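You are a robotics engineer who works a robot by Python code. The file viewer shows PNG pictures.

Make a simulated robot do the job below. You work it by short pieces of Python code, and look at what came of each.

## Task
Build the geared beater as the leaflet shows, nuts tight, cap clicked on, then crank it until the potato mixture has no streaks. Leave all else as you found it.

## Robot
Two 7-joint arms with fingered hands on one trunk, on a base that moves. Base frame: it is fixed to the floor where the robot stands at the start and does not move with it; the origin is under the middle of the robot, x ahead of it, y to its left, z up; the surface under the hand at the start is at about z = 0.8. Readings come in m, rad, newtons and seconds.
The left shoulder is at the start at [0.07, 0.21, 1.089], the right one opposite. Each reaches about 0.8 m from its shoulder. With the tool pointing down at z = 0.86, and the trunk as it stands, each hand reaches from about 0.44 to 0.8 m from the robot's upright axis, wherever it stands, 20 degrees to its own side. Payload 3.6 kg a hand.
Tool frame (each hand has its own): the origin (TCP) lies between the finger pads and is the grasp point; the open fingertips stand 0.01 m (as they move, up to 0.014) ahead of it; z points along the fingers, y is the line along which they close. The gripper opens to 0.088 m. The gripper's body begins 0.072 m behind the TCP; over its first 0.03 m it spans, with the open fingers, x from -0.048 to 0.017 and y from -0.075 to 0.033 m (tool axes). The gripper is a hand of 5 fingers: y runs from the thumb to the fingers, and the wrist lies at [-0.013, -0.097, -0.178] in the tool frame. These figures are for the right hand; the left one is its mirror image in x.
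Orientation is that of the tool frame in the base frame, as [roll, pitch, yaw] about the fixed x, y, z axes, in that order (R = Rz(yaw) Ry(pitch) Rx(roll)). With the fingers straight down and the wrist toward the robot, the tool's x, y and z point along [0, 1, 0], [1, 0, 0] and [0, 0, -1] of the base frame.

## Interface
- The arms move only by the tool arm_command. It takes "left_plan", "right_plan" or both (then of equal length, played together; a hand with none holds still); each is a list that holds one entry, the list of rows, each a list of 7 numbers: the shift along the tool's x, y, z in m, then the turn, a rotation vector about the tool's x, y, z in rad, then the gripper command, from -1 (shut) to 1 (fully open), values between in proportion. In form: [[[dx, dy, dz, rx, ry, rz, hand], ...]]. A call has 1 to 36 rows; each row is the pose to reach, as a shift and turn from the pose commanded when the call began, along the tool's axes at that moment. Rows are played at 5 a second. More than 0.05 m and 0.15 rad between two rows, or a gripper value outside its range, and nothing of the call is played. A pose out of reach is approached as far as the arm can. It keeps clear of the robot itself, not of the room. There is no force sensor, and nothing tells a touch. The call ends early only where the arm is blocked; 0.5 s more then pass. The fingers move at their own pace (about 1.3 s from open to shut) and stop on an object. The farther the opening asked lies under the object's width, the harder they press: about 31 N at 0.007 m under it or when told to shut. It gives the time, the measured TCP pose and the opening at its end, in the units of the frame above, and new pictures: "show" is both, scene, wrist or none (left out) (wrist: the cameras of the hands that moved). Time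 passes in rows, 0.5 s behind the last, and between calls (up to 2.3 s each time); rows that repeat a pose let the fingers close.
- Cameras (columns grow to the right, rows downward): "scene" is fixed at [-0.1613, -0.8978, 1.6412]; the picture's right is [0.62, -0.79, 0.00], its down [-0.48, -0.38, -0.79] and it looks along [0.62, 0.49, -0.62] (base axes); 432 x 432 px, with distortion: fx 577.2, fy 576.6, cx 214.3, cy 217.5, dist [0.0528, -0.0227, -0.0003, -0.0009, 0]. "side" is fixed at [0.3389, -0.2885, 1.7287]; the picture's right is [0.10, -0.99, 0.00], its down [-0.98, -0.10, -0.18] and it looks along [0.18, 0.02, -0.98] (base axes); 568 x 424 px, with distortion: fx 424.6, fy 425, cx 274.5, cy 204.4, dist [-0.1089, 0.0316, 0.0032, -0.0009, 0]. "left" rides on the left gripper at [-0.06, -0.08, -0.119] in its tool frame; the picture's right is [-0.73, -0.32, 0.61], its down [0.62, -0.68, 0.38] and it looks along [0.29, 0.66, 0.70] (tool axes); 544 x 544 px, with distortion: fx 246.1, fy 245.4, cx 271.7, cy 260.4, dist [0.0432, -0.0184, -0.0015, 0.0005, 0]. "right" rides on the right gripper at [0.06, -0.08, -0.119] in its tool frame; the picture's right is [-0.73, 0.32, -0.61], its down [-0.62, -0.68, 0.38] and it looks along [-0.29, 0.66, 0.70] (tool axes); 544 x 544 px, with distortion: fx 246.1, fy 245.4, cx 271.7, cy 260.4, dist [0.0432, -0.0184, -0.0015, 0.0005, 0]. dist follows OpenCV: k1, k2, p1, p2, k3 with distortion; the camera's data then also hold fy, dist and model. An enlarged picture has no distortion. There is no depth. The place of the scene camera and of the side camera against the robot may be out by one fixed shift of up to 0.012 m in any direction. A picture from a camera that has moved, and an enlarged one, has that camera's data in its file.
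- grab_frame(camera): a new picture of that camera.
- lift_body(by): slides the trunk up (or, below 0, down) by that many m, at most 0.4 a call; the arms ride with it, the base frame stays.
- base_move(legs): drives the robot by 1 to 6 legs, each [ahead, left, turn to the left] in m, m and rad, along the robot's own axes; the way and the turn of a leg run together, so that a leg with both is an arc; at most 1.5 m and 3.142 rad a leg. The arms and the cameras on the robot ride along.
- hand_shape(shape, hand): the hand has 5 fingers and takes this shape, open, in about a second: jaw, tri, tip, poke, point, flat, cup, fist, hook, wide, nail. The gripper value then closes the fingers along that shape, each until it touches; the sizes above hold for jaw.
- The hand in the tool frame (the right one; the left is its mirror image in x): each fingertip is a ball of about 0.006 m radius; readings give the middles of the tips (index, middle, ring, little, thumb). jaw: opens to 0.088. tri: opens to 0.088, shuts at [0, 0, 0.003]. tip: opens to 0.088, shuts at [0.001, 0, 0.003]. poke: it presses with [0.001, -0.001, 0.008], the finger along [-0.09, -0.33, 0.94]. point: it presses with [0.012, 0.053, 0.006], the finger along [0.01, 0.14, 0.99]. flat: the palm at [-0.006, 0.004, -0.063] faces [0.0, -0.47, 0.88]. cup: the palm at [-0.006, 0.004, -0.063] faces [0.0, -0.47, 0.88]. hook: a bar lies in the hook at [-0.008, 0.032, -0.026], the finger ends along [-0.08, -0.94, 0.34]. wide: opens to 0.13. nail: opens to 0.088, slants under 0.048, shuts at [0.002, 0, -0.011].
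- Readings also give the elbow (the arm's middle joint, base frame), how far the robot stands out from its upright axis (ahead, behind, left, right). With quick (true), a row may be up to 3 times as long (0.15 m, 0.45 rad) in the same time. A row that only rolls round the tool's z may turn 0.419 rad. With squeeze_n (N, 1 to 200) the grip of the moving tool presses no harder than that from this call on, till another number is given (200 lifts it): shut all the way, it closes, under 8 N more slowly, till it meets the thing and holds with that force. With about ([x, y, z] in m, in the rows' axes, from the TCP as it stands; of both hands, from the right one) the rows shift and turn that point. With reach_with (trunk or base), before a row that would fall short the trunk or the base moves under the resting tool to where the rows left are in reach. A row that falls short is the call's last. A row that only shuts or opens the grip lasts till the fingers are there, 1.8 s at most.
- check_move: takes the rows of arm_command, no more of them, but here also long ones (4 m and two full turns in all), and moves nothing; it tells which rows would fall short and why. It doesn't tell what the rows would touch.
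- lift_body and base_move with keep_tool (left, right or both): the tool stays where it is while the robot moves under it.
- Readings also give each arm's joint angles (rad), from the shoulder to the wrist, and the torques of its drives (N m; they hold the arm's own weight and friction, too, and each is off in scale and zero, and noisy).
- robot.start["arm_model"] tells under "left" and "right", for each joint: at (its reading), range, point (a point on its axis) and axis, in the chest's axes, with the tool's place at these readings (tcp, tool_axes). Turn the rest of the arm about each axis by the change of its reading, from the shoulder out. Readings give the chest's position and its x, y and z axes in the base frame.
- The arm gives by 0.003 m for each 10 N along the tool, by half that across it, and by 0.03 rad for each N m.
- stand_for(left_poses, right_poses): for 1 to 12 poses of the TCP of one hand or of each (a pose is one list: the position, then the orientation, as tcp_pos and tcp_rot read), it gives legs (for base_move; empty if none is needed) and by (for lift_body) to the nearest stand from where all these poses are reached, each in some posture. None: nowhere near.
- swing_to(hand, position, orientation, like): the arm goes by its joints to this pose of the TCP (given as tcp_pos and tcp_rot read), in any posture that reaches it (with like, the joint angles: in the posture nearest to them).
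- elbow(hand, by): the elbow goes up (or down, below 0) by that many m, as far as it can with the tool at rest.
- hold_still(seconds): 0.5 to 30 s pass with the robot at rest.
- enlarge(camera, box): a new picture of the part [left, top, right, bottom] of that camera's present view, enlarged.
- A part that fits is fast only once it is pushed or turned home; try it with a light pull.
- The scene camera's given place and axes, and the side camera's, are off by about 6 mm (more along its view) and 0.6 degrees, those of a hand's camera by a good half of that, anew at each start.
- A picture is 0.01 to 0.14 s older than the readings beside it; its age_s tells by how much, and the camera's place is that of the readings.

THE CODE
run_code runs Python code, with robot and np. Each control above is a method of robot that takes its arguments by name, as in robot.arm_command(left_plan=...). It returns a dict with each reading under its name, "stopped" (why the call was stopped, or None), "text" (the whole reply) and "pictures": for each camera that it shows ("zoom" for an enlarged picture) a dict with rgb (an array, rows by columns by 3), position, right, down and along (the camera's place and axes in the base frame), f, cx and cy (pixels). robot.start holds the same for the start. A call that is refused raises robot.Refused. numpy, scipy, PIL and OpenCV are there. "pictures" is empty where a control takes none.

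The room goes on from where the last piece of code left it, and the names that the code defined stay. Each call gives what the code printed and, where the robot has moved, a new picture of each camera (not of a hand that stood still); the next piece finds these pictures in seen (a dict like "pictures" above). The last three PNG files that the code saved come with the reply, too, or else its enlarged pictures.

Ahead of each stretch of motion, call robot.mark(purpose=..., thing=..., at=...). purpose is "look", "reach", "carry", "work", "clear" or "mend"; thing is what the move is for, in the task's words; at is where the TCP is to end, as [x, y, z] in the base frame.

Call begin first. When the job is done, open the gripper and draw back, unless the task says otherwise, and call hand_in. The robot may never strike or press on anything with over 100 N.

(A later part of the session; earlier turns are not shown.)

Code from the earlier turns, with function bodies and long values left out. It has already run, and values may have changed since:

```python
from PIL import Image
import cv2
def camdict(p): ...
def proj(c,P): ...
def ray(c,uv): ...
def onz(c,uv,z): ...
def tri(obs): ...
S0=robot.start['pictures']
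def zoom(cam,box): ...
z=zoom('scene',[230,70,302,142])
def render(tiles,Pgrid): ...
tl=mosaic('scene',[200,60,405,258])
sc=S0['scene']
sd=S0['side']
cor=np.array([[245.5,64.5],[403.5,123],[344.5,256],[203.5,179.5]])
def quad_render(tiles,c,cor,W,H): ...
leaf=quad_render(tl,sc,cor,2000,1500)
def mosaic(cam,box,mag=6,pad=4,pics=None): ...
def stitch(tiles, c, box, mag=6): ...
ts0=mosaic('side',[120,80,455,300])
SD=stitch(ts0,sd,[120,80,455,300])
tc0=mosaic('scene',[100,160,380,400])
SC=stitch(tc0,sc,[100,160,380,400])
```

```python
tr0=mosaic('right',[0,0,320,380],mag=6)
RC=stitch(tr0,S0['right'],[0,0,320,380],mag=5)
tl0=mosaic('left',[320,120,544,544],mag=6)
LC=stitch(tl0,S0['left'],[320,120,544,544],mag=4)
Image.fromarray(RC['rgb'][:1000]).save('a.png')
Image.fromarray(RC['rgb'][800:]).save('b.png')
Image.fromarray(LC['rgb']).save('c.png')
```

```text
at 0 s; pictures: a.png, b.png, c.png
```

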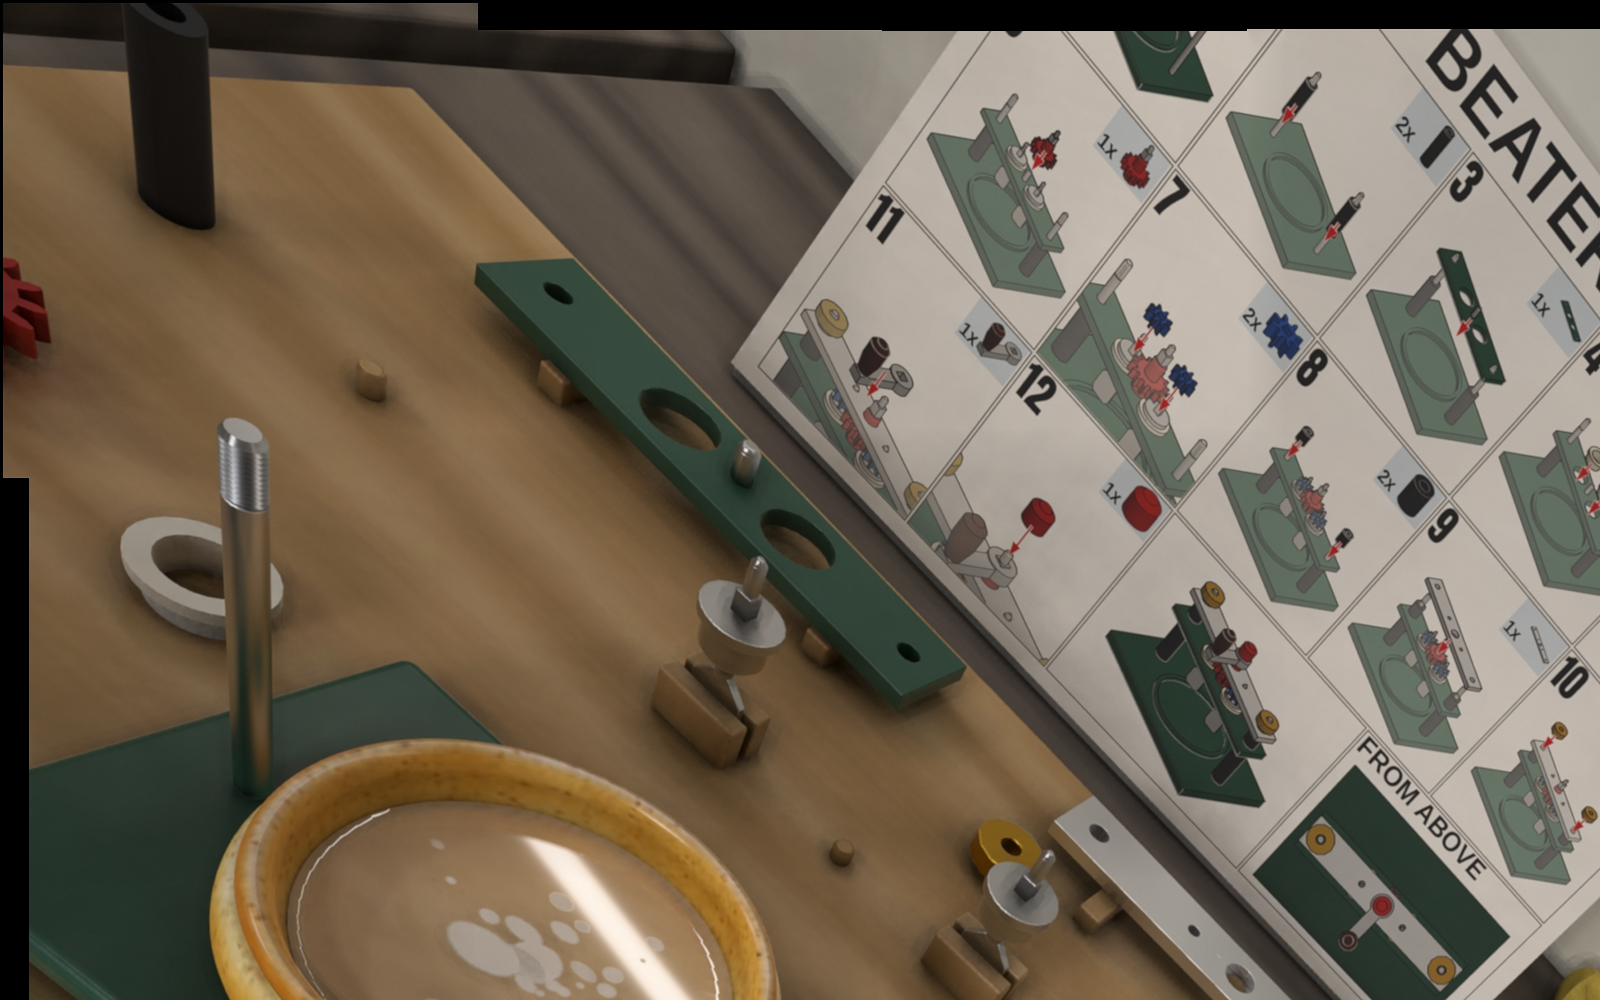

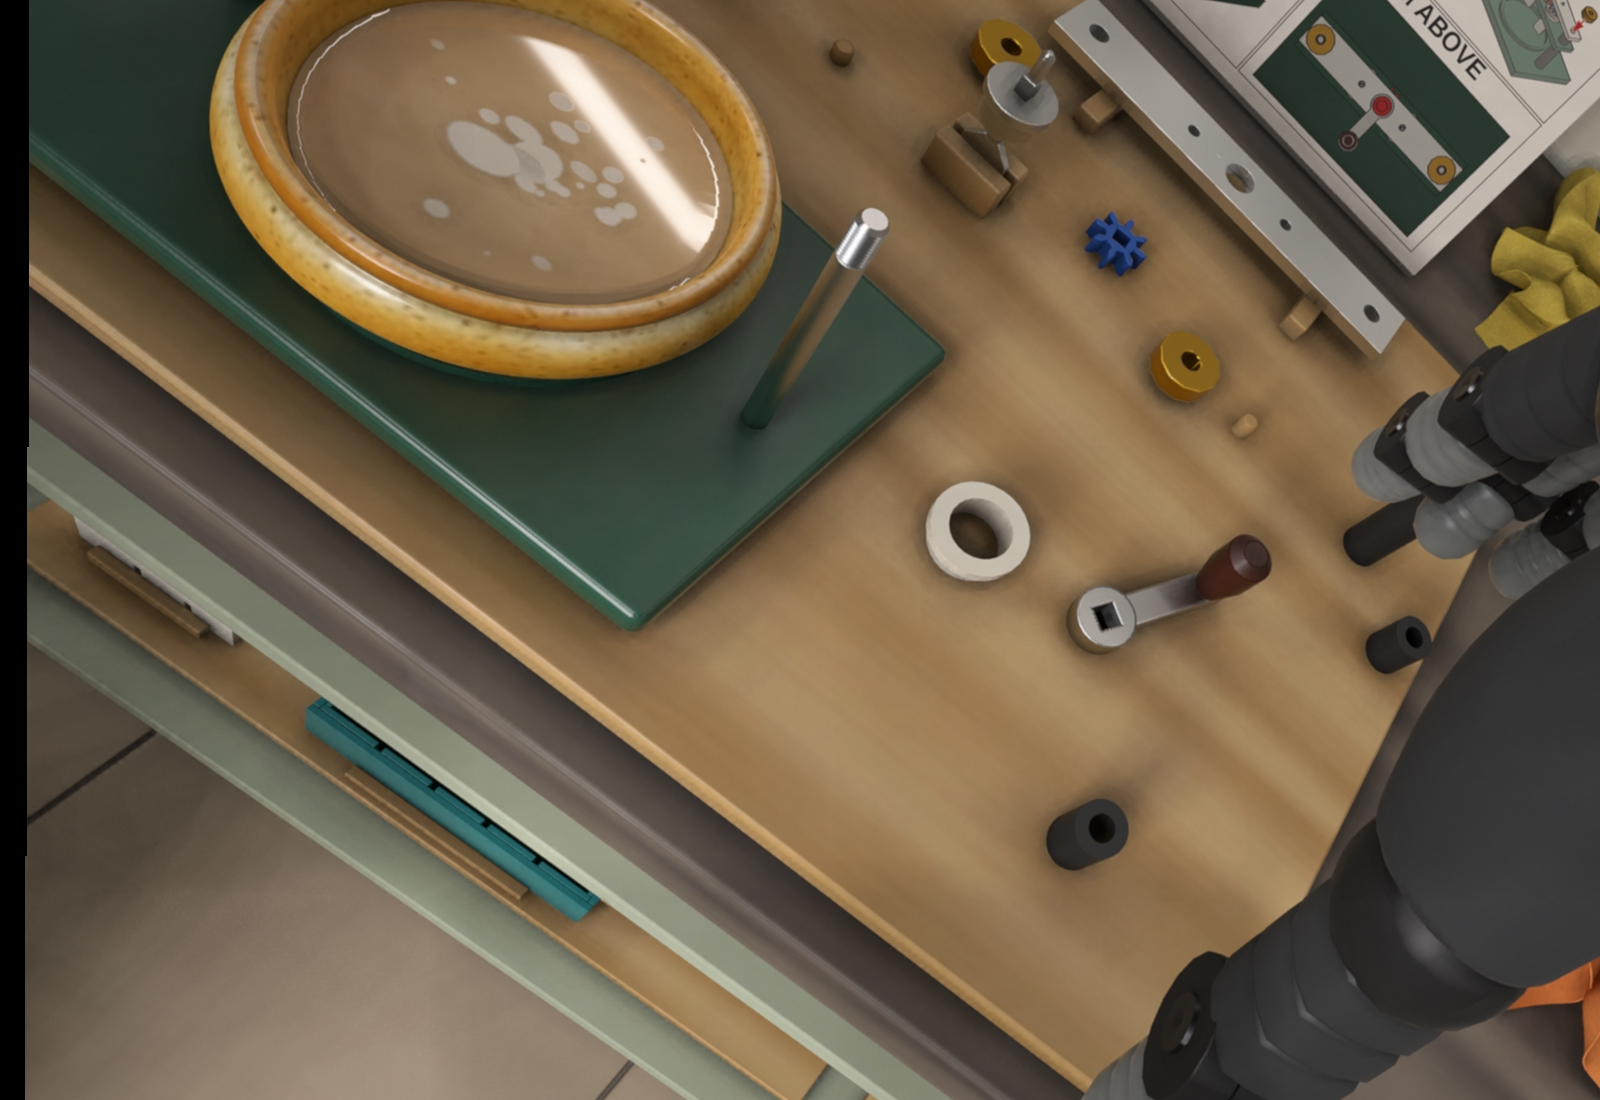

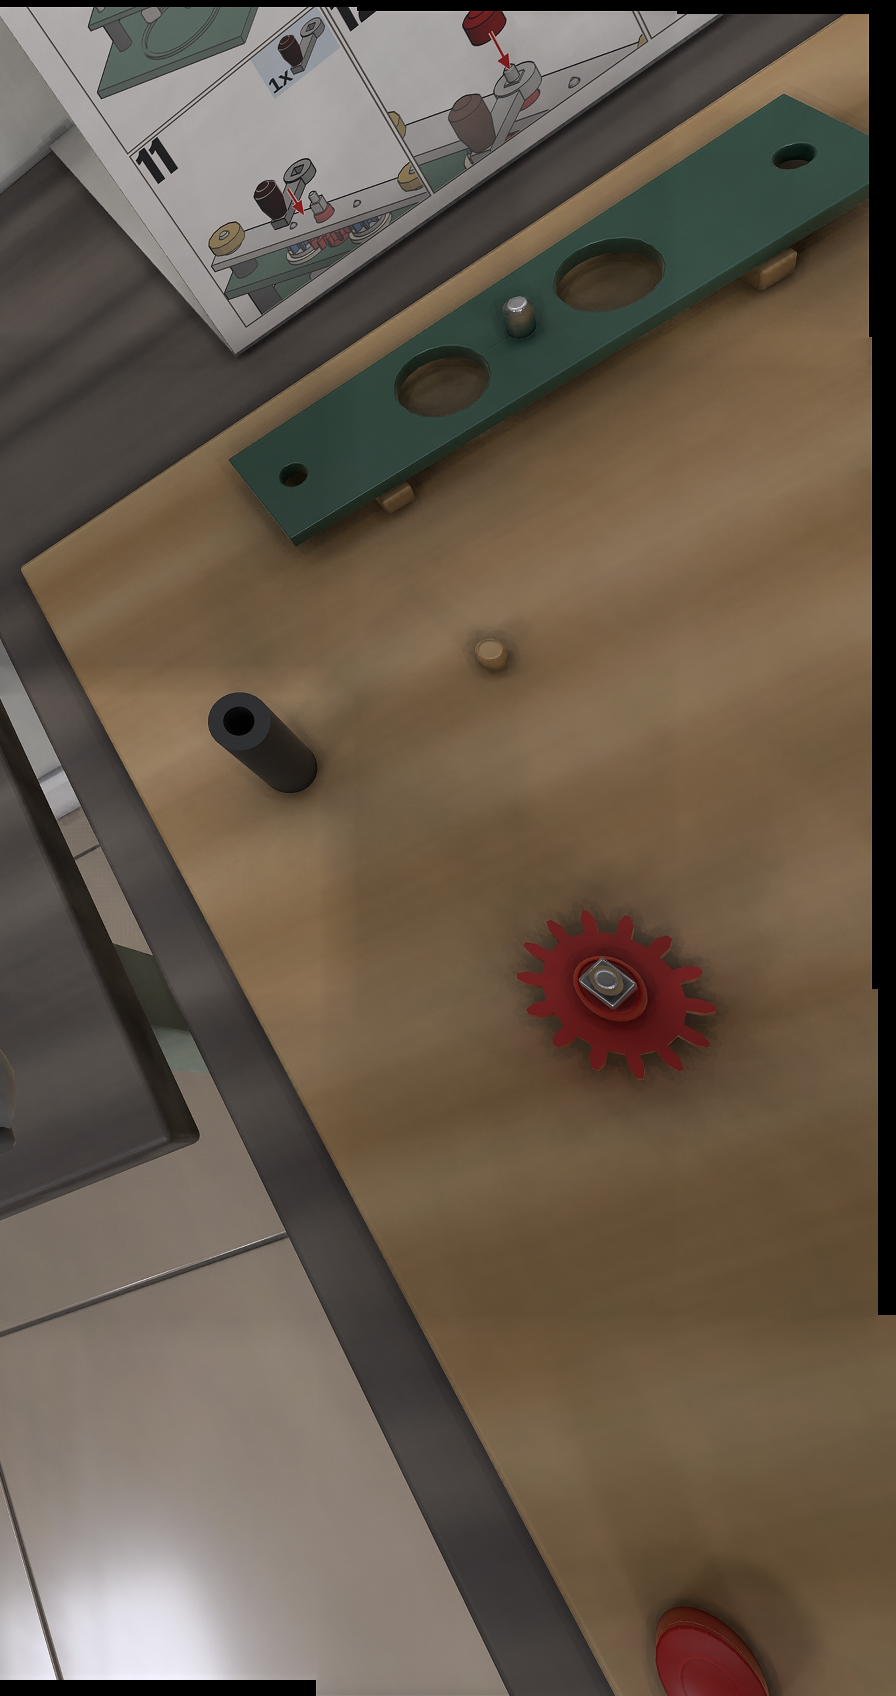

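```python
from scipy.spatial.transform import Rotation as Rot
from scipy.optimize import least_squares
np.set_printoptions(precision=4,suppress=True,linewidth=160)
V={'SD':SD,'SC':SC,'RC':RC,'LC':LC}
obs={
'GhL':dict(SD=(546.5,175),RC=(558,293),LC=(293,474.5)),
'GbL':dict(SD=(690,201.5),SC=(555,191),RC=(680,418),LC=(442,381)),
'Gpin':dict(SD=(760,201),SC=(604,189),LC=(517,303)),
'GbR':dict(SD=(835,228.5),SC=(654,248),RC=(798,538),LC=(609,274)),
'GhR':dict(SD=(980,255.5),SC=(756,306),RC=(908,652),LC=(794,155.5)),
'Gfl':dict(SD=(523,117),SC=(475,104),RC=(575,259),LC=(229,460)),
'Gnl':dict(SD=(499,221),RC=(476,264),LC=(294,539)),
'Gfr':dict(SD=(1027,211),SC=(819,298),RC=(966,668),LC=(784,94)),
'Gnr':dict(SD=(1006,316),SC=(748,345),RC=(899,696)),
'W1':dict(SD=(1240,284),SC=(962,408),RC=(1099,833)),
'W2':dict(SD=(1386,311.5),SC=(1078,474),RC=(1194,930.5)),
'W3':dict(SD=(1460,325),SC=(1138,508),RC=(1239,978)),
'W4':dict(SD=(1534,339),SC=(1200,543.5),RC=(1285,1024.5)),
'W5':dict(SD=(1680.5,366),SC=(1327.5,616),RC=(1371.5,1113.5)),
'postR':dict(SD=(1253,896),SC=(569,549),RC=(873,1019)),
'postL':dict(SD=(742,797),RC=(243,431)),
'nut1':dict(SD=(1179,385),SC=(857,448),RC=(1011,846)),
'nut2':dict(SD=(1514,595),SC=(1048,700),RC=(1191,1160)),
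'longR':dict(SD=(1841,611),SC=(1324.5,756)),
'short1':dict(SD=(1882,741),SC=(1332.5,945),RC=(1414,1436)),
'short2':dict(SC=(874.5,1098),RC=(1102,1628)),
'bushR':dict(SD=(1421.5,903),SC=(783,868),RC=(978,1330)),
'knob':dict(SD=(1665,801),SC=(1060,845),RC=(1256,1356)),
'crankh':dict(SD=(1563.5,907),SC=(919,940),RC=(1107,1415.5)),
'longL':dict(SD=(317,322),LC=(239,720.5)),
'pegL':dict(SD=(533,404),LC=(490,650),RC=(371,367)),
'gear':dict(SD=(366,599),LC=(605,979)),
'pinR':dict(SD=(1382,503),SC=(978,600),RC=(1120,1038)),
'bfl':dict(SD=(307,34),SC=(367,33),RC=(413,88),LC=(21,569)),
'bfr':dict(SD=(1965,341),SC=(1647,749)),
'beatL':dict(SD=(900,432),RC=(759,561)),
'beatR':dict(SD=(1244,497),SC=(815,426),RC=(1049,854)),
}
def adj(c,d):
    R=Rot.from_rotvec(d[3:]).as_matrix()
    o=dict(c); o['position']=np.asarray(c['position'])+d[:3]
    M=np.stack([c['right'],c['down'],c['along']],1); u,s,vt=np.linalg.svd(M); M=R@u@vt
    o['right'],o['down'],o['along']=M.T
    return o
names=list(obs); cams=list(V)
P0=np.array([tri([(V[c],obs[n][c]) for c in obs[n]])[0] for n in names])
sig={'SD':(.008,.008),'SC':(.008,.008),'RC':(.002,.004),'LC':(.002,.004)}
def res(x):
    r=[];cc={c:adj(V[c],x[6*i:6*i+6]) for i,c in enumerate(cams)}
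    P=x[24:].reshape(-1,3)
    for n,p in zip(names,P):
        for c in obs[n]: r+=list((proj(cc[c],p)-obs[n][c])/0.7)
    for i,c in enumerate(cams): r+=list(x[6*i:6*i+3]/sig[c][0])+list(x[6*i+3:6*i+6]/sig[c][1])
    return np.array(r)
s=least_squares(res,np.r_[np.zeros(24),P0.ravel()],loss='soft_l1',x_scale=1e-3)
print(s.x[:24].reshape(4,6)); 
CC={c:adj(V[c],s.x[6*i:6*i+6]) for i,c in enumerate(cams)}
PT=dict(zip(names,s.x[24:].reshape(-1,3)))
for n in names: print(n,PT[n],{c:np.round(proj(CC[c],PT[n])-obs[n][c],1).tolist() for c in obs[n]})
```

```text
[[-0.0027 -0.0023 -0.0063  0.0045  0.0103  0.0034]
 [-0.0047 -0.005  -0.0044 -0.0038  0.0042  0.0042]
 [-0.0011  0.0014  0.0035  0.0024 -0.0024  0.0031]
 [ 0.0018 -0.0008 -0.0015 -0.0017 -0.0005 -0.0015]]
GhL [ 0.6888 -0.105   0.8236] {'SD': [0.2, -0.3], 'RC': [0.2, -0.2], 'LC': [0.2, 0.8]}
GbL [ 0.6836 -0.1596  0.824 ] {'SD': [0.0, 0.6], 'SC': [-0.3, -0.1], 'RC': [0.5, 0.1], 'LC': [-0.4, -0.1]}
Gpin [ 0.6816 -0.1871  0.8385] {'SD': [0.2, -1.3], 'SC': [-0.1, -0.2], 'LC': [0.4, 0.7]}
GbR [ 0.6788 -0.2145  0.8242] {'SD': [0.4, 0.5], 'SC': [-0.3, -0.7], 'RC': [-0.0, 0.4], 'LC': [-0.4, -0.1]}
GhR [ 0.6742 -0.2688  0.8239] {'SD': [-0.2, 0.2], 'SC': [0.2, 0.1], 'RC': [0.1, -0.1], 'LC': [-0.0, -0.1]}
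Gfl [ 0.7108 -0.0932  0.8232] {'SD': [0.4, -0.5], 'SC': [0.0, 0.2], 'RC': [-1.4, -0.1], 'LC': [0.1, -0.3]}
Gnl [ 0.6685 -0.09    0.8237] {'SD': [0.4, 1.0], 'RC': [-0.1, -0.0], 'LC': [-0.8, -0.3]}
Gfr [ 0.6936 -0.2845  0.8232] {'SD': [0.1, 0.0], 'SC': [0.1, 0.9], 'RC': [0.0, -1.0], 'LC': [-0.0, -0.0]}
Gnr [ 0.6523 -0.2808  0.8233] {'SD': [-0.0, -0.3], 'SC': [-2.0, 2.1], 'RC': [2.4, -0.3]}
W1 [ 0.6737 -0.3655  0.8231] {'SD': [-0.1, 0.1], 'SC': [0.2, 0.1], 'RC': [-0.0, -0.2]}
W2 [ 0.6688 -0.4199  0.8232] {'SD': [0.0, -0.0], 'SC': [-0.0, -0.1], 'RC': [-0.1, 0.1]}
W3 [ 0.6664 -0.4472  0.8232] {'SD': [-0.6, 0.1], 'SC': [0.1, 0.2], 'RC': [0.8, -0.1]}
W4 [ 0.6639 -0.4747  0.8233] {'SD': [-0.3, 0.1], 'SC': [0.1, -0.0], 'RC': [0.2, 0.1]}
W5 [ 0.6593 -0.5289  0.8232] {'SD': [0.0, 0.0], 'SC': [0.1, -0.1], 'RC': [-0.1, 0.0]}
postR [ 0.4351 -0.3786  0.9267] {'SD': [0.4, -0.1], 'SC': [-0.2, 0.2], 'RC': [-0.1, -0.2]}
postL [ 0.4491 -0.2153  0.927 ] {'SD': [0.0, -0.0], 'RC': [-0.0, 0.0]}
nut1 [ 0.6336 -0.3468  0.8203] {'SD': [-0.1, 0.0], 'SC': [0.0, 0.0], 'RC': [0.1, 0.0]}
nut2 [ 0.5678 -0.4749  0.82  ] {'SD': [0.2, -0.2], 'SC': [-0.1, -0.4], 'RC': [-0.4, 0.6]}
longR [ 0.5633 -0.5787  0.8618] {'SD': [-0.0, 0.0], 'SC': [0.0, -0.0]}
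short1 [ 0.5269 -0.6075  0.8261] {'SD': [0.1, -0.3], 'SC': [-0.1, -0.4], 'RC': [-0.3, 1.3]}
short2 [ 0.3901 -0.5319  0.826 ] {'SC': [0.2, -0.2], 'RC': [-0.3, 0.2]}
bushR [ 0.4525 -0.4503  0.8175] {'SD': [-0.1, 0.0], 'SC': [-0.7, 0.9], 'RC': [1.8, -0.6]}
knob [ 0.4934 -0.5273  0.8454] {'SD': [1.4, 0.3], 'SC': [0.1, 0.0], 'RC': [-1.2, -0.9]}
crankh [ 0.4568 -0.501   0.8156] {'SD': [-0.1, -0.1], 'SC': [0.1, -0.2], 'RC': [-0.1, 0.3]}
longL [ 0.6102 -0.0399  0.8634] {'SD': [0.1, 0.3], 'LC': [-0.2, -0.1]}
pegL [ 0.6039 -0.1096  0.8145] {'SD': [-0.7, -2.5], 'LC': [0.6, -0.0], 'RC': [-0.2, 0.2]}
gear [ 0.5149 -0.0693  0.8543] {'SD': [0.1, -0.1], 'LC': [0.0, 0.1]}
pinR [ 0.5984 -0.4253  0.8149] {'SD': [-0.1, -0.0], 'SC': [-0.1, 0.3], 'RC': [0.3, -0.2]}
bfl [ 0.743  -0.0018  0.805 ] {'SD': [-0.3, -0.1], 'SC': [0.8, -0.7], 'RC': [-1.7, 0.3], 'LC': [0.4, -0.3]}
bfr [ 0.6866 -0.6387  0.8058] {'SD': [0.0, -0.0], 'SC': [-0.1, 0.0]}
beatL [ 0.5872 -0.249   0.8792] {'SD': [-1.6, 0.3], 'RC': [0.9, 0.1]}
beatR [ 0.5768 -0.3687  0.8791] {'SD': [-0.3, 0.4], 'SC': [0.9, -0.3], 'RC': [-0.1, 0.0]}
at 0 s; pictures: none, as the robot has not moved
```

```python
from scipy.ndimage import map_coordinates, gaussian_filter
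def circ(c,r,n=72,R=None,a0=0,a1=2*np.pi):
    a=np.linspace(a0,a1,n); P=np.stack([r*np.cos(a),r*np.sin(a),0*a],1)
    if R is not None: P=P@R.T
    return P+np.asarray(c)
def seg(a,b,n=20): return np.linspace(a,b,n)
def cyl_curves(cam,c,r,h0,h1,R=None,top=True,bottom=True,sides=True):
    # c: origin, heights h0<h1 along axis
    R=np.eye(3) if R is None else R; c=np.asarray(c,float)
    d=R.T@(cam['position']-c); a=np.arctan2(d[1],d[0]); dist=np.hypot(d[0],d[1])
    out=[]; 
    if top: out.append(circ(c+R[:,2]*h1,r,R=R))
    if dist>r:
        b=np.arccos(r/dist)
        if bottom: out.append(circ(c+R[:,2]*h0,r,36,R,a-b,a+b))
        if sides:
            for s_ in (-1,1):
                e=np.array([r*np.cos(a+s_*b),r*np.sin(a+s_*b),0])
                out.append(seg(c+R@(e+[0,0,h0]),c+R@(e+[0,0,h1])))
    return out
def crop(cam,center,size,scale,curves=(),pts=(),col=(0,255,0),gain=1.0,gamma=1.0):
    uv=proj(cam,center) if len(center)==3 else np.array(center,float)
    sw,sh=(size,size) if np.isscalar(size) else size
    x0,y0=np.round(uv[0]-sw/2),np.round(uv[1]-sh/2)
    M=np.array([[scale,0,-x0*scale],[0,scale,-y0*scale]],float)
    im=cv2.warpAffine(cam['rgb'],M,(int(sw*scale),int(sh*scale)),flags=cv2.INTER_CUBIC)
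    if gain!=1 or gamma!=1: im=(np.clip((im/255.)**gamma*gain,0,1)*255).astype(np.uint8)
    for cu in curves:
        q=(proj(cam,cu)-[x0,y0])*scale
        cv2.polylines(im,[np.round(q*16).astype(np.int32)],False,col,1,cv2.LINE_AA,4)
    for p in pts:
        q=((proj(cam,p) if len(p)==3 else np.array(p))-[x0,y0])*scale
        cv2.circle(im,tuple(np.round(q*16).astype(int).tolist()),20,(255,0,255),-1,cv2.LINE_AA,4)
    cv2.putText(im,f'{int(x0)},{int(y0)} x{scale}',(2,12),cv2.FONT_HERSHEY_SIMPLEX,0.4,(255,255,0),1)
    return im
def sheet(ims,name,cols=None):
    cols=cols or len(ims); h=max(i.shape[0] for i in ims); w=max(i.shape[1] for i in ims)
    rows=(len(ims)+cols-1)//cols; o=np.zeros((rows*h,cols*w,3),np.uint8)
    for k,i in enumerate(ims): o[(k//cols)*h:(k//cols)*h+i.shape[0],(k%cols)*w:(k%cols)*w+i.shape[1]]=i
    Image.fromarray(o).save(name)
_gc={}
def smooth(cam):
    k=id(cam['rgb'])
    if k not in _gc:
        if len(_gc)>24: _gc.clear()
        _gc[k]=(cam['rgb'],gaussian_filter(np.sqrt(cam['rgb'].astype(np.float32))*16,(0.8,0.8,0)))
    return _gc[k][1]
def find_edges(cam,curves,rng):
    im=smooth(cam); Q=[];N=[];Wt=[]
    for cu in curves:
        q=proj(cam,cu); t=np.gradient(q,axis=0); t/=np.linalg.norm(t,axis=1,keepdims=True)+1e-12
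        n=np.stack([-t[:,1],t[:,0]],1); ss=np.arange(-rng-1,rng+1.01,0.25)
        pr=0
        for off in (-1,0,1):
            xy=q[:,None]+n[:,None]*ss[None,:,None]+off*t[:,None]
            pr=pr+np.stack([map_coordinates(im[...,k],[xy[...,1],xy[...,0]],order=1,mode='nearest') for k in range(3)],-1)/3
        g=np.linalg.norm(pr[:,4:]-pr[:,:-4],axis=-1); sm=ss[2:-2]
        gs=g*np.exp(-0.5*(sm/(rng*1.2))**2)
        k=gs.argmax(1); ar=np.arange(len(k)); ok=(k>0)&(k<len(sm)-1)
        kk=np.clip(k,2,len(sm)-3); a,b,c_=g[ar,kk-2],g[ar,kk],g[ar,kk+2]
        dd=np.clip((a-c_)/(2*(a-2*b+c_)-1e-9),-1,1)*0.5
        Q.append(q+n*(sm[kk]+dd)[:,None]);N.append(n);Wt.append(ok*np.clip((b-1.5)/6,0,1))
    return np.vstack(Q),np.vstack(N),np.concatenate(Wt)
def fit(model,x0,cams,rngs=(5,3,2),prior=None,verbose=True):
    x=np.array(x0,float)
    for rng in rngs:
        E=[find_edges(c,model(x,c),rng) for c in cams]
        def f(x):
            r=[(((proj(c,np.vstack(model(x,c)))-e[0])*e[1]).sum(1)*e[2]) for c,e in zip(cams,E)]
            if prior is not None: r.append((x-x0)/np.asarray(prior))
            return np.concatenate(r)
        s=least_squares(f,x,loss='cauchy',f_scale=0.5,x_scale=1e-3,diff_step=None); x=s.x
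    if verbose: print('fit',np.round(x*1000,2),'med|r|',round(float(np.median(np.abs(s.fun[s.fun!=0]))),2))
    return x
# ring-like parts: x,y,ztop,zbot,ro,ri
def tube(x,c): return cyl_curves(c,[x[0],x[1],0],x[4],x[3],x[2])+[circ([x[0],x[1],x[2]],x[5])]
F={}; ims=[]
for n,cs,ro,ri,zb in [('longR',['SD','SC'],.009,.0047,.8055),('longL',['SD','LC'],.009,.0047,.8055),('short1',['SD','SC','RC'],.009,.0047,.8055),('short2',['SC','RC'],.009,.0047,.8055),('bushR',['SD','SC','RC'],.017,.011,.8135),('nut2',['SD','SC','RC'],.013,.0045,.811),('nut1',['SD','SC'],.013,.0045,.811)]:
    print(n,end=' '); p=PT[n]
    F[n]=fit(tube,[p[0],p[1],p[2],zb,ro,ri],[CC[c] for c in cs])
    for c in cs[:2]: ims.append(crop(CC[c],p-[0,0,(p[2]-zb)/2],180,2,tube(F[n],CC[c]),gamma=.7))
sheet(ims,'a.png',5)
```

```text
longR fit [ 563.16 -578.72  862.    805.89    8.91    4.29] med|r| 0.15
longL fit [610.46 -39.67 862.63 805.96   8.96   4.37] med|r| 0.29
short1 fit [ 526.96 -607.49  825.96  806.03    8.92    4.29] med|r| 0.18
short2 fit [ 390.17 -531.81  825.95  806.04    8.91    4.32] med|r| 0.13
bushR fit [ 452.72 -450.24  818.    813.98   16.52   10.51] med|r| 0.2
nut2 fit [ 567.5  -474.76  819.81  811.47   12.97    4.17] med|r| 0.45
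nut1 fit [ 633.67 -346.59  819.78  810.6    12.86    4.21] med|r| 0.38
at 0 s; pictures: a.png
```

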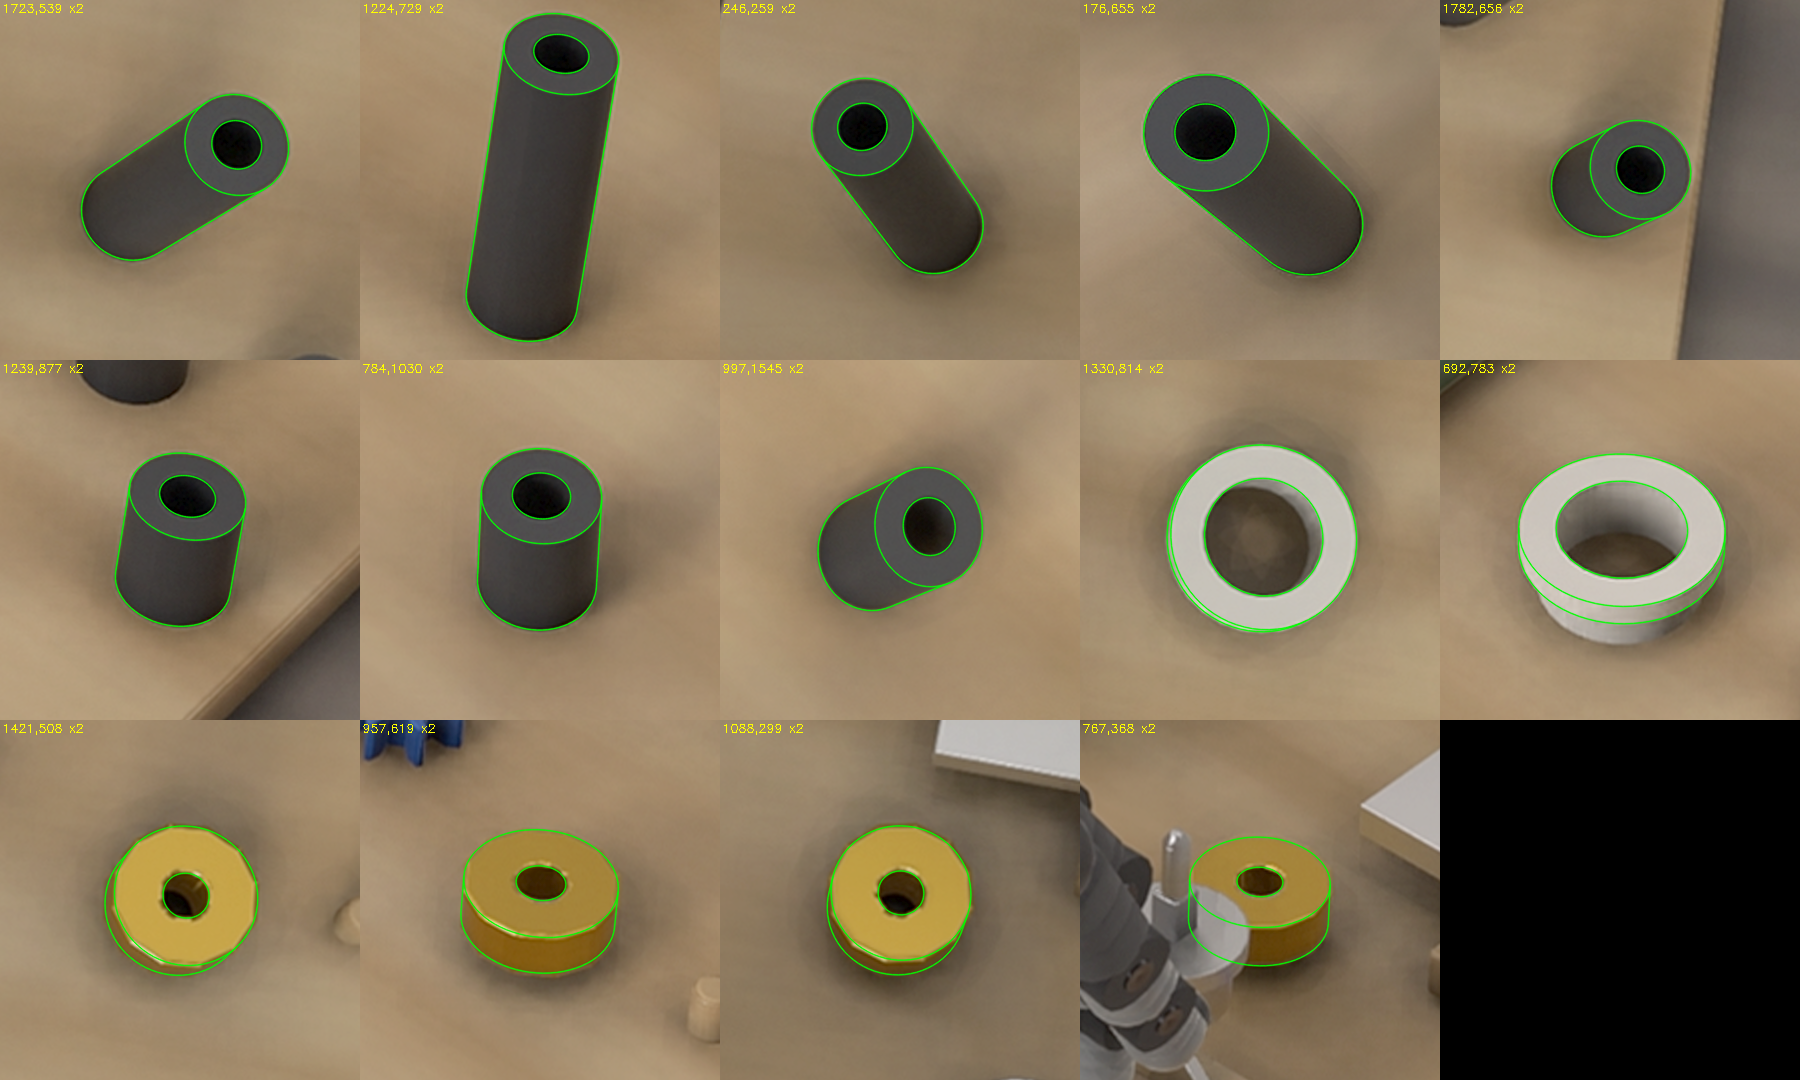

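```python
ims=[crop(CC['RC'],(730,660),230,2.5,gamma=.7),crop(CC['RC'],(995,935),230,2.5,gamma=.7),crop(CC['SC'],(815,520),230,2.5,gamma=.7),
crop(CC['SD'],(900,465),115,5,gamma=.7),crop(CC['SD'],(1232,525),115,5,gamma=.7),crop(CC['SD'],(385,620),115,5,gamma=.7)]
sheet(ims,'a.png',3)
ims=[crop(CC['SD'],(455,902),115,5,gamma=.7),crop(CC['SD'],(1382,503),115,5,gamma=.7),crop(CC['SC'],(978,610),115,5,gamma=.7),
crop(CC['SC'],(985,910),230,2.5,gamma=.7),crop(CC['SD'],(1610,855),230,2.5,gamma=.7),crop(CC['RC'],(243,470),115,5,gamma=.7)]
sheet(ims,'b.png',3)
ims=[cv2.resize(leaf[y:y+h,x:x+w],None,fx=4,fy=4,interpolation=cv2.INTER_CUBIC) for x,y,w,h in [(1820,155,135,100),(1440,155,135,100),(285,595,135,100),(670,595,135,100),(1820,595,135,100),(670,1035,135,100),(285,1035,135,100),(195,1300,135,100),(545,1330,135,100)]]
sheet(ims,'c.png',3)
```

```text
at 0 s; pictures: a.png, b.png, c.png
```

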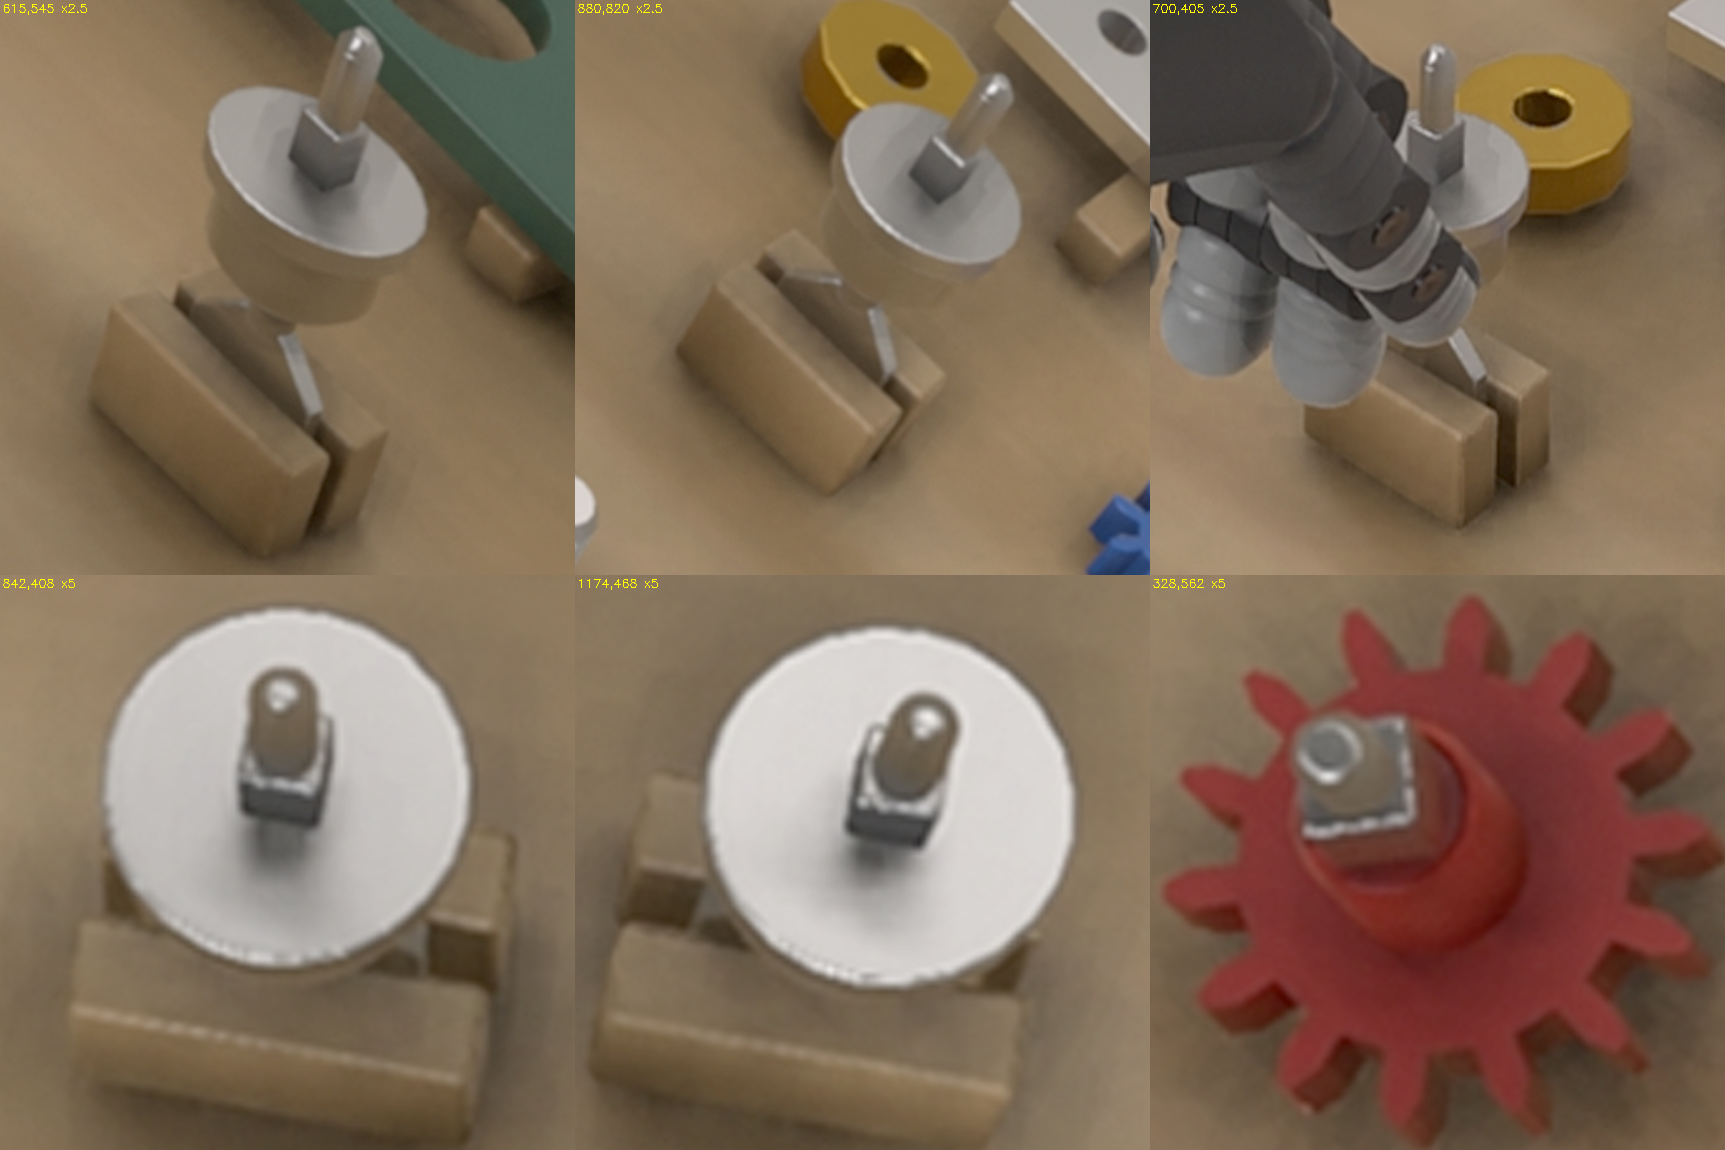

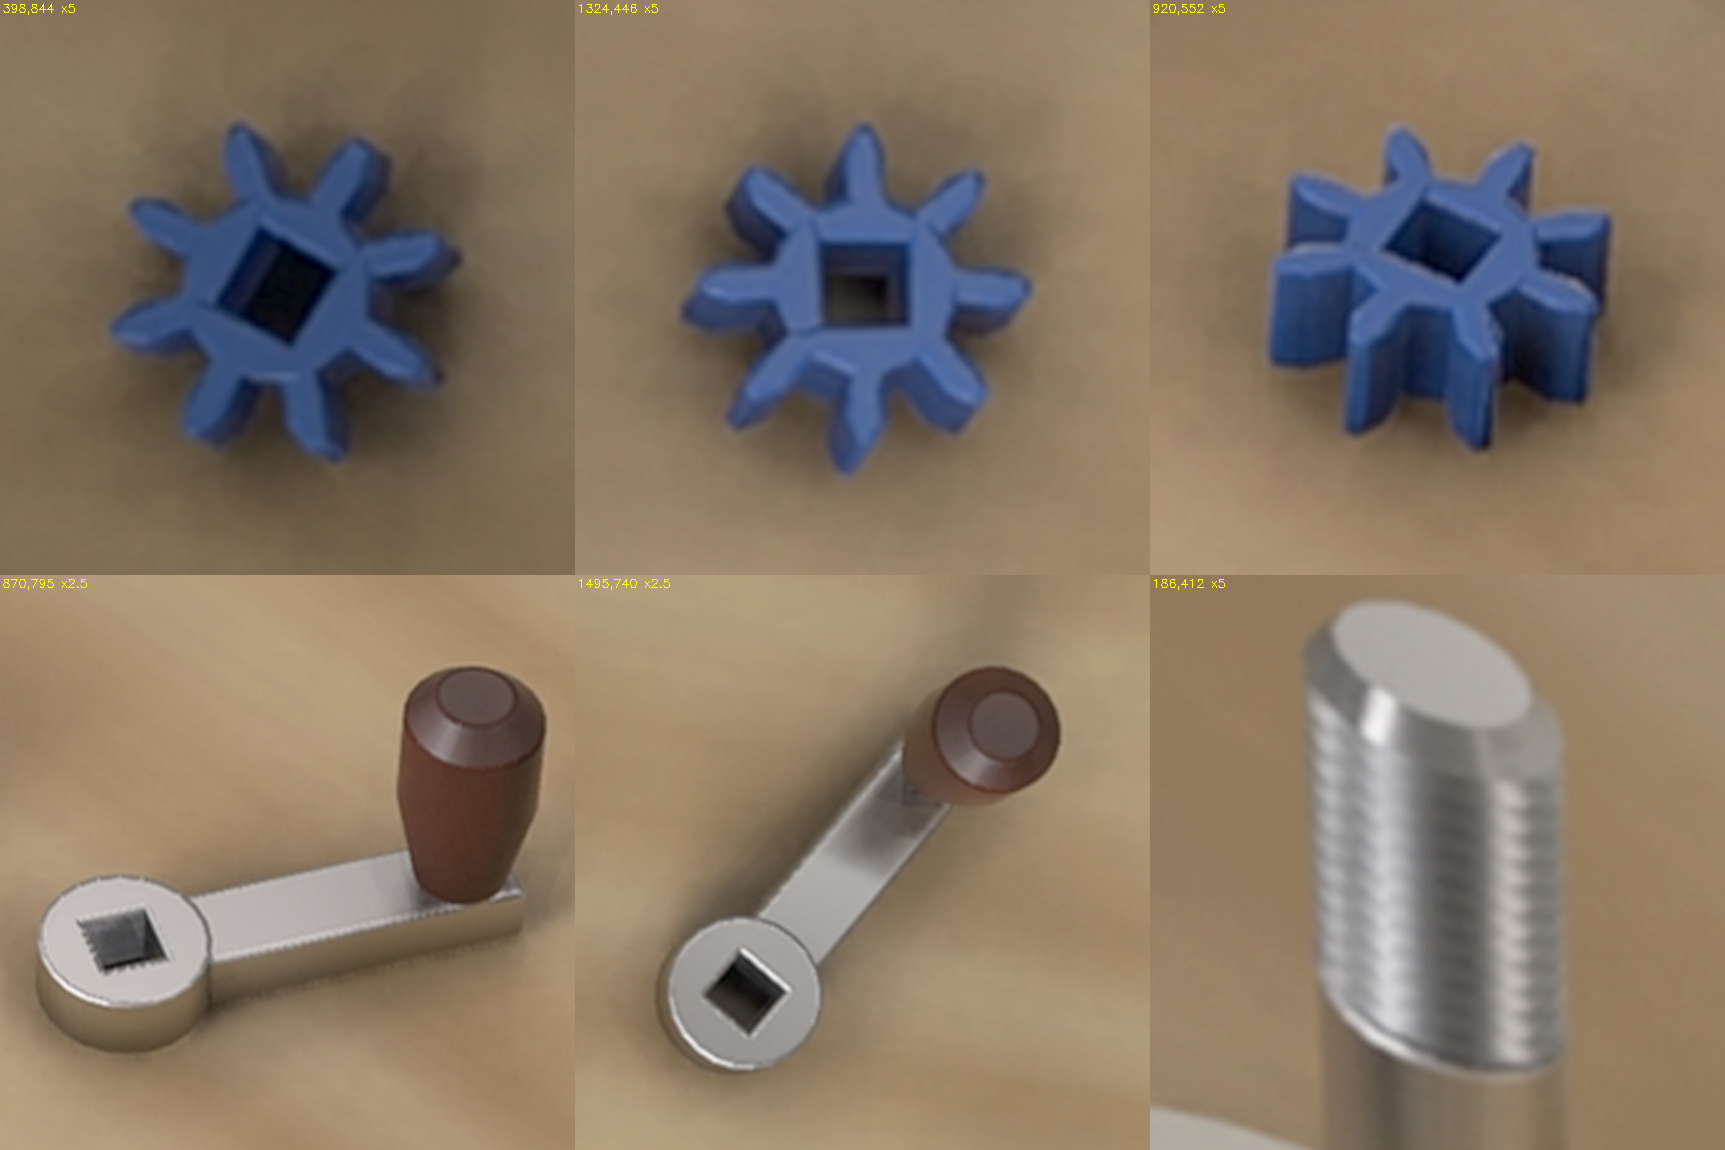

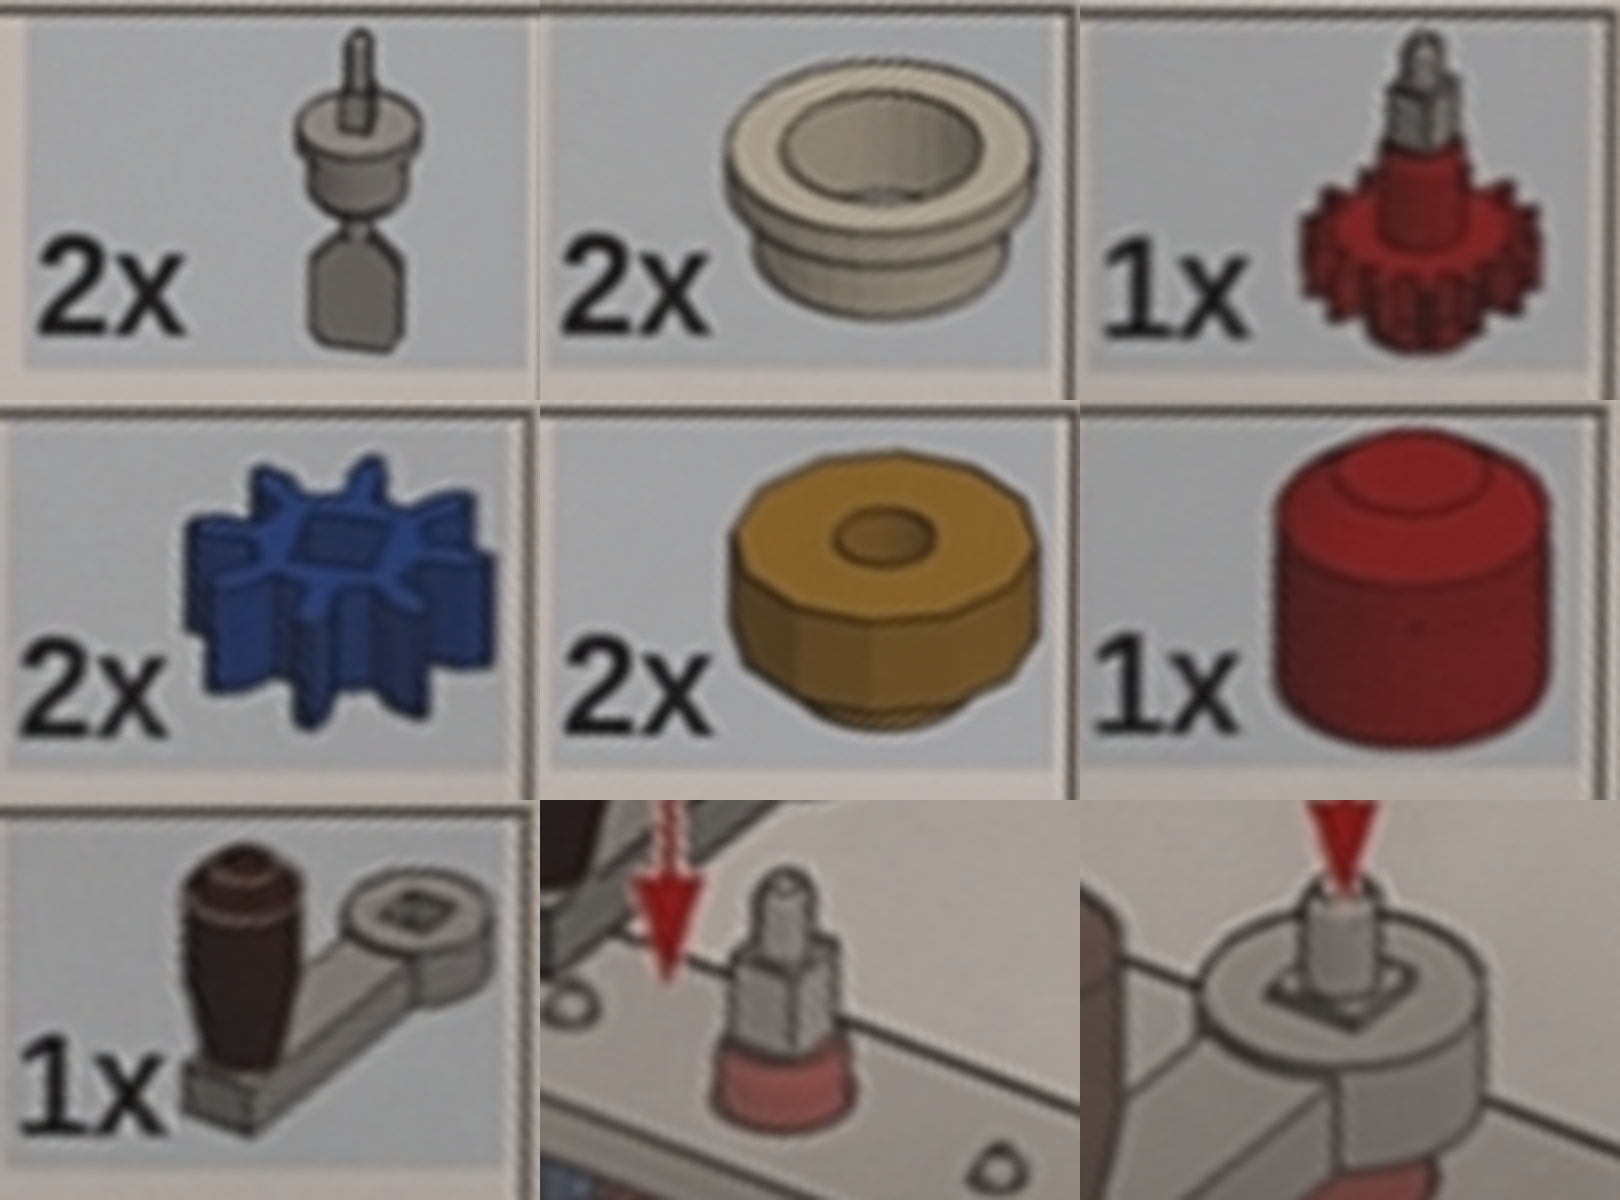

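```python
def Rz(a): return Rot.from_euler('z',a).as_matrix()
def poly(pts,n=10,close=True):
    pts=np.asarray(pts,float); m=len(pts)
    out=[]
    for i in range(m if close else m-1):
        a,b=pts[i],pts[(i+1)%m]; out.append(seg(a+(b-a)*.08,b-(b-a)*.08,n))
    return out
def square(c,h,a,R=None):
    R=np.eye(3) if R is None else R
    return poly(np.asarray(c)+np.array([[h,h,0],[-h,h,0],[-h,-h,0],[h,-h,0]])@(R@Rz(a)).T,6)
def teeth(c,N,a,prof,R=None):
    R=np.eye(3) if R is None else R; out=[]
    for k in range(N):
        M=R@Rz(a+2*np.pi*k/N)
        for s_ in (1,-1):
            P=np.array([[r,s_*w,0] for r,w in prof]); P=np.vstack([seg(P[i],P[i+1],4)[:-1] for i in range(len(P)-1)]+[P[-1:]])
            out.append(np.asarray(c)+P@M.T)
    return out
ims=[]
def beater(x,c): # x,y,zflange,rf,zsq,hs,ang
    return cyl_curves(c,[x[0],x[1],0],x[3],x[2]-.003,x[2],sides=False)+square([x[0],x[1],x[4]],x[5],x[6])
for n,cs in [('beatL',['SD','RC']),('beatR',['SD','RC','SC'])]:
    p=PT[n]; print(n,end=' ')
    F[n]=fit(beater,[p[0],p[1],.8575,.0125,.8665,.003,-.085],[CC[c] for c in cs],prior=[1,1,1,1,.002,.0005,.03])
    x=F[n]
    for c in cs[:2]: ims.append(crop(CC[c],[x[0],x[1],.855],180,2.5,beater(x,CC[c])+cyl_curves(CC[c],[x[0],x[1],0],.010,x[2]-.015,x[2]-.003,top=False)+cyl_curves(CC[c],[x[0],x[1],0],.0025,x[4],.879),gamma=.7))
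def pinion(x,c): # x,y,z,ang,hs,w1,w2
    return teeth(x[:3],8,x[3],[(.0075,x[5]),(.010,x[6]),(.012,.0006)])+square(x[:3],x[4],x[3])
p=PT['pinR']; print('pinR',end=' ')
F['pinR']=fit(pinion,[p[0],p[1],.815,0.1,.0033,.0013,.0014],[CC[c] for c in ['SD','SC','RC']],rngs=(3,2,2))
p=onz(CC['SD'],(398+277/5,844+282/5),.815)
F['pinL']=fit(pinion,[p[0],p[1],F['pinR'][2],0.1+0.25,.0033,.0013,.0014],[CC['SD']],rngs=(3,2,2),prior=[1,1,1e-6,1,1,1,1])
for n,c in [('pinR','SD'),('pinR','SC'),('pinL','SD')]: ims.append(crop(CC[c],F[n][:3],90,5,pinion(F[n],CC[c]),gamma=.7))
def gear(x,c): # x,y,z,ang,w1,w2,zsq,hs,asq,zhub,rhub
    return teeth(x[:3],14,x[3],[(.015,x[4]),(.0175,x[5]),(.0196,.0008)])+square([x[0],x[1],x[6]],x[7],x[8])+[circ([x[0],x[1],x[9]],x[10])]
p=PT['gear']
t=onz(CC['LC'],(716,1008),.816)-p; a=np.arctan2(t[1],t[0]); print(a,np.hypot(*t[:2]))
F['gear']=fit(gear,[p[0],p[1],.816,a,.0016,.0016,.847,.004,.2,.837,.0065],[CC['SD'],CC['LC']],rngs=(4,3,2))
for c in ['SD','LC']: ims.append(crop(CC[c],F['gear'][:3]+[0,0,.01],150 if c=='SD' else 225,3 if c=='SD' else 2,gear(F['gear'],CC[c]),gamma=.7))
sheet(ims,'a.png',4)
```

```text
beatL fit [ 587.19 -248.94  857.63   12.84  866.6     3.03  -82.27] med|r| 0.42
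beatR fit [ 576.62 -368.79  857.87   12.9   866.6     2.98  -85.58] med|r| 0.46
pinR fit [ 598.41 -425.38  814.89   88.15    3.19    1.28    1.48] med|r| 0.24
fit [ 416.38 -106.28  814.89  377.25    3.88    1.29    1.45] med|r| 0.15
-2.2247313935863886 0.020270419963173865
fit [  514.82   -69.32   815.79 -2240.29     1.73     1.7    849.47     3.97   248.86   840.       5.99] med|r| 0.52
at 0 s; pictures: a.png
```

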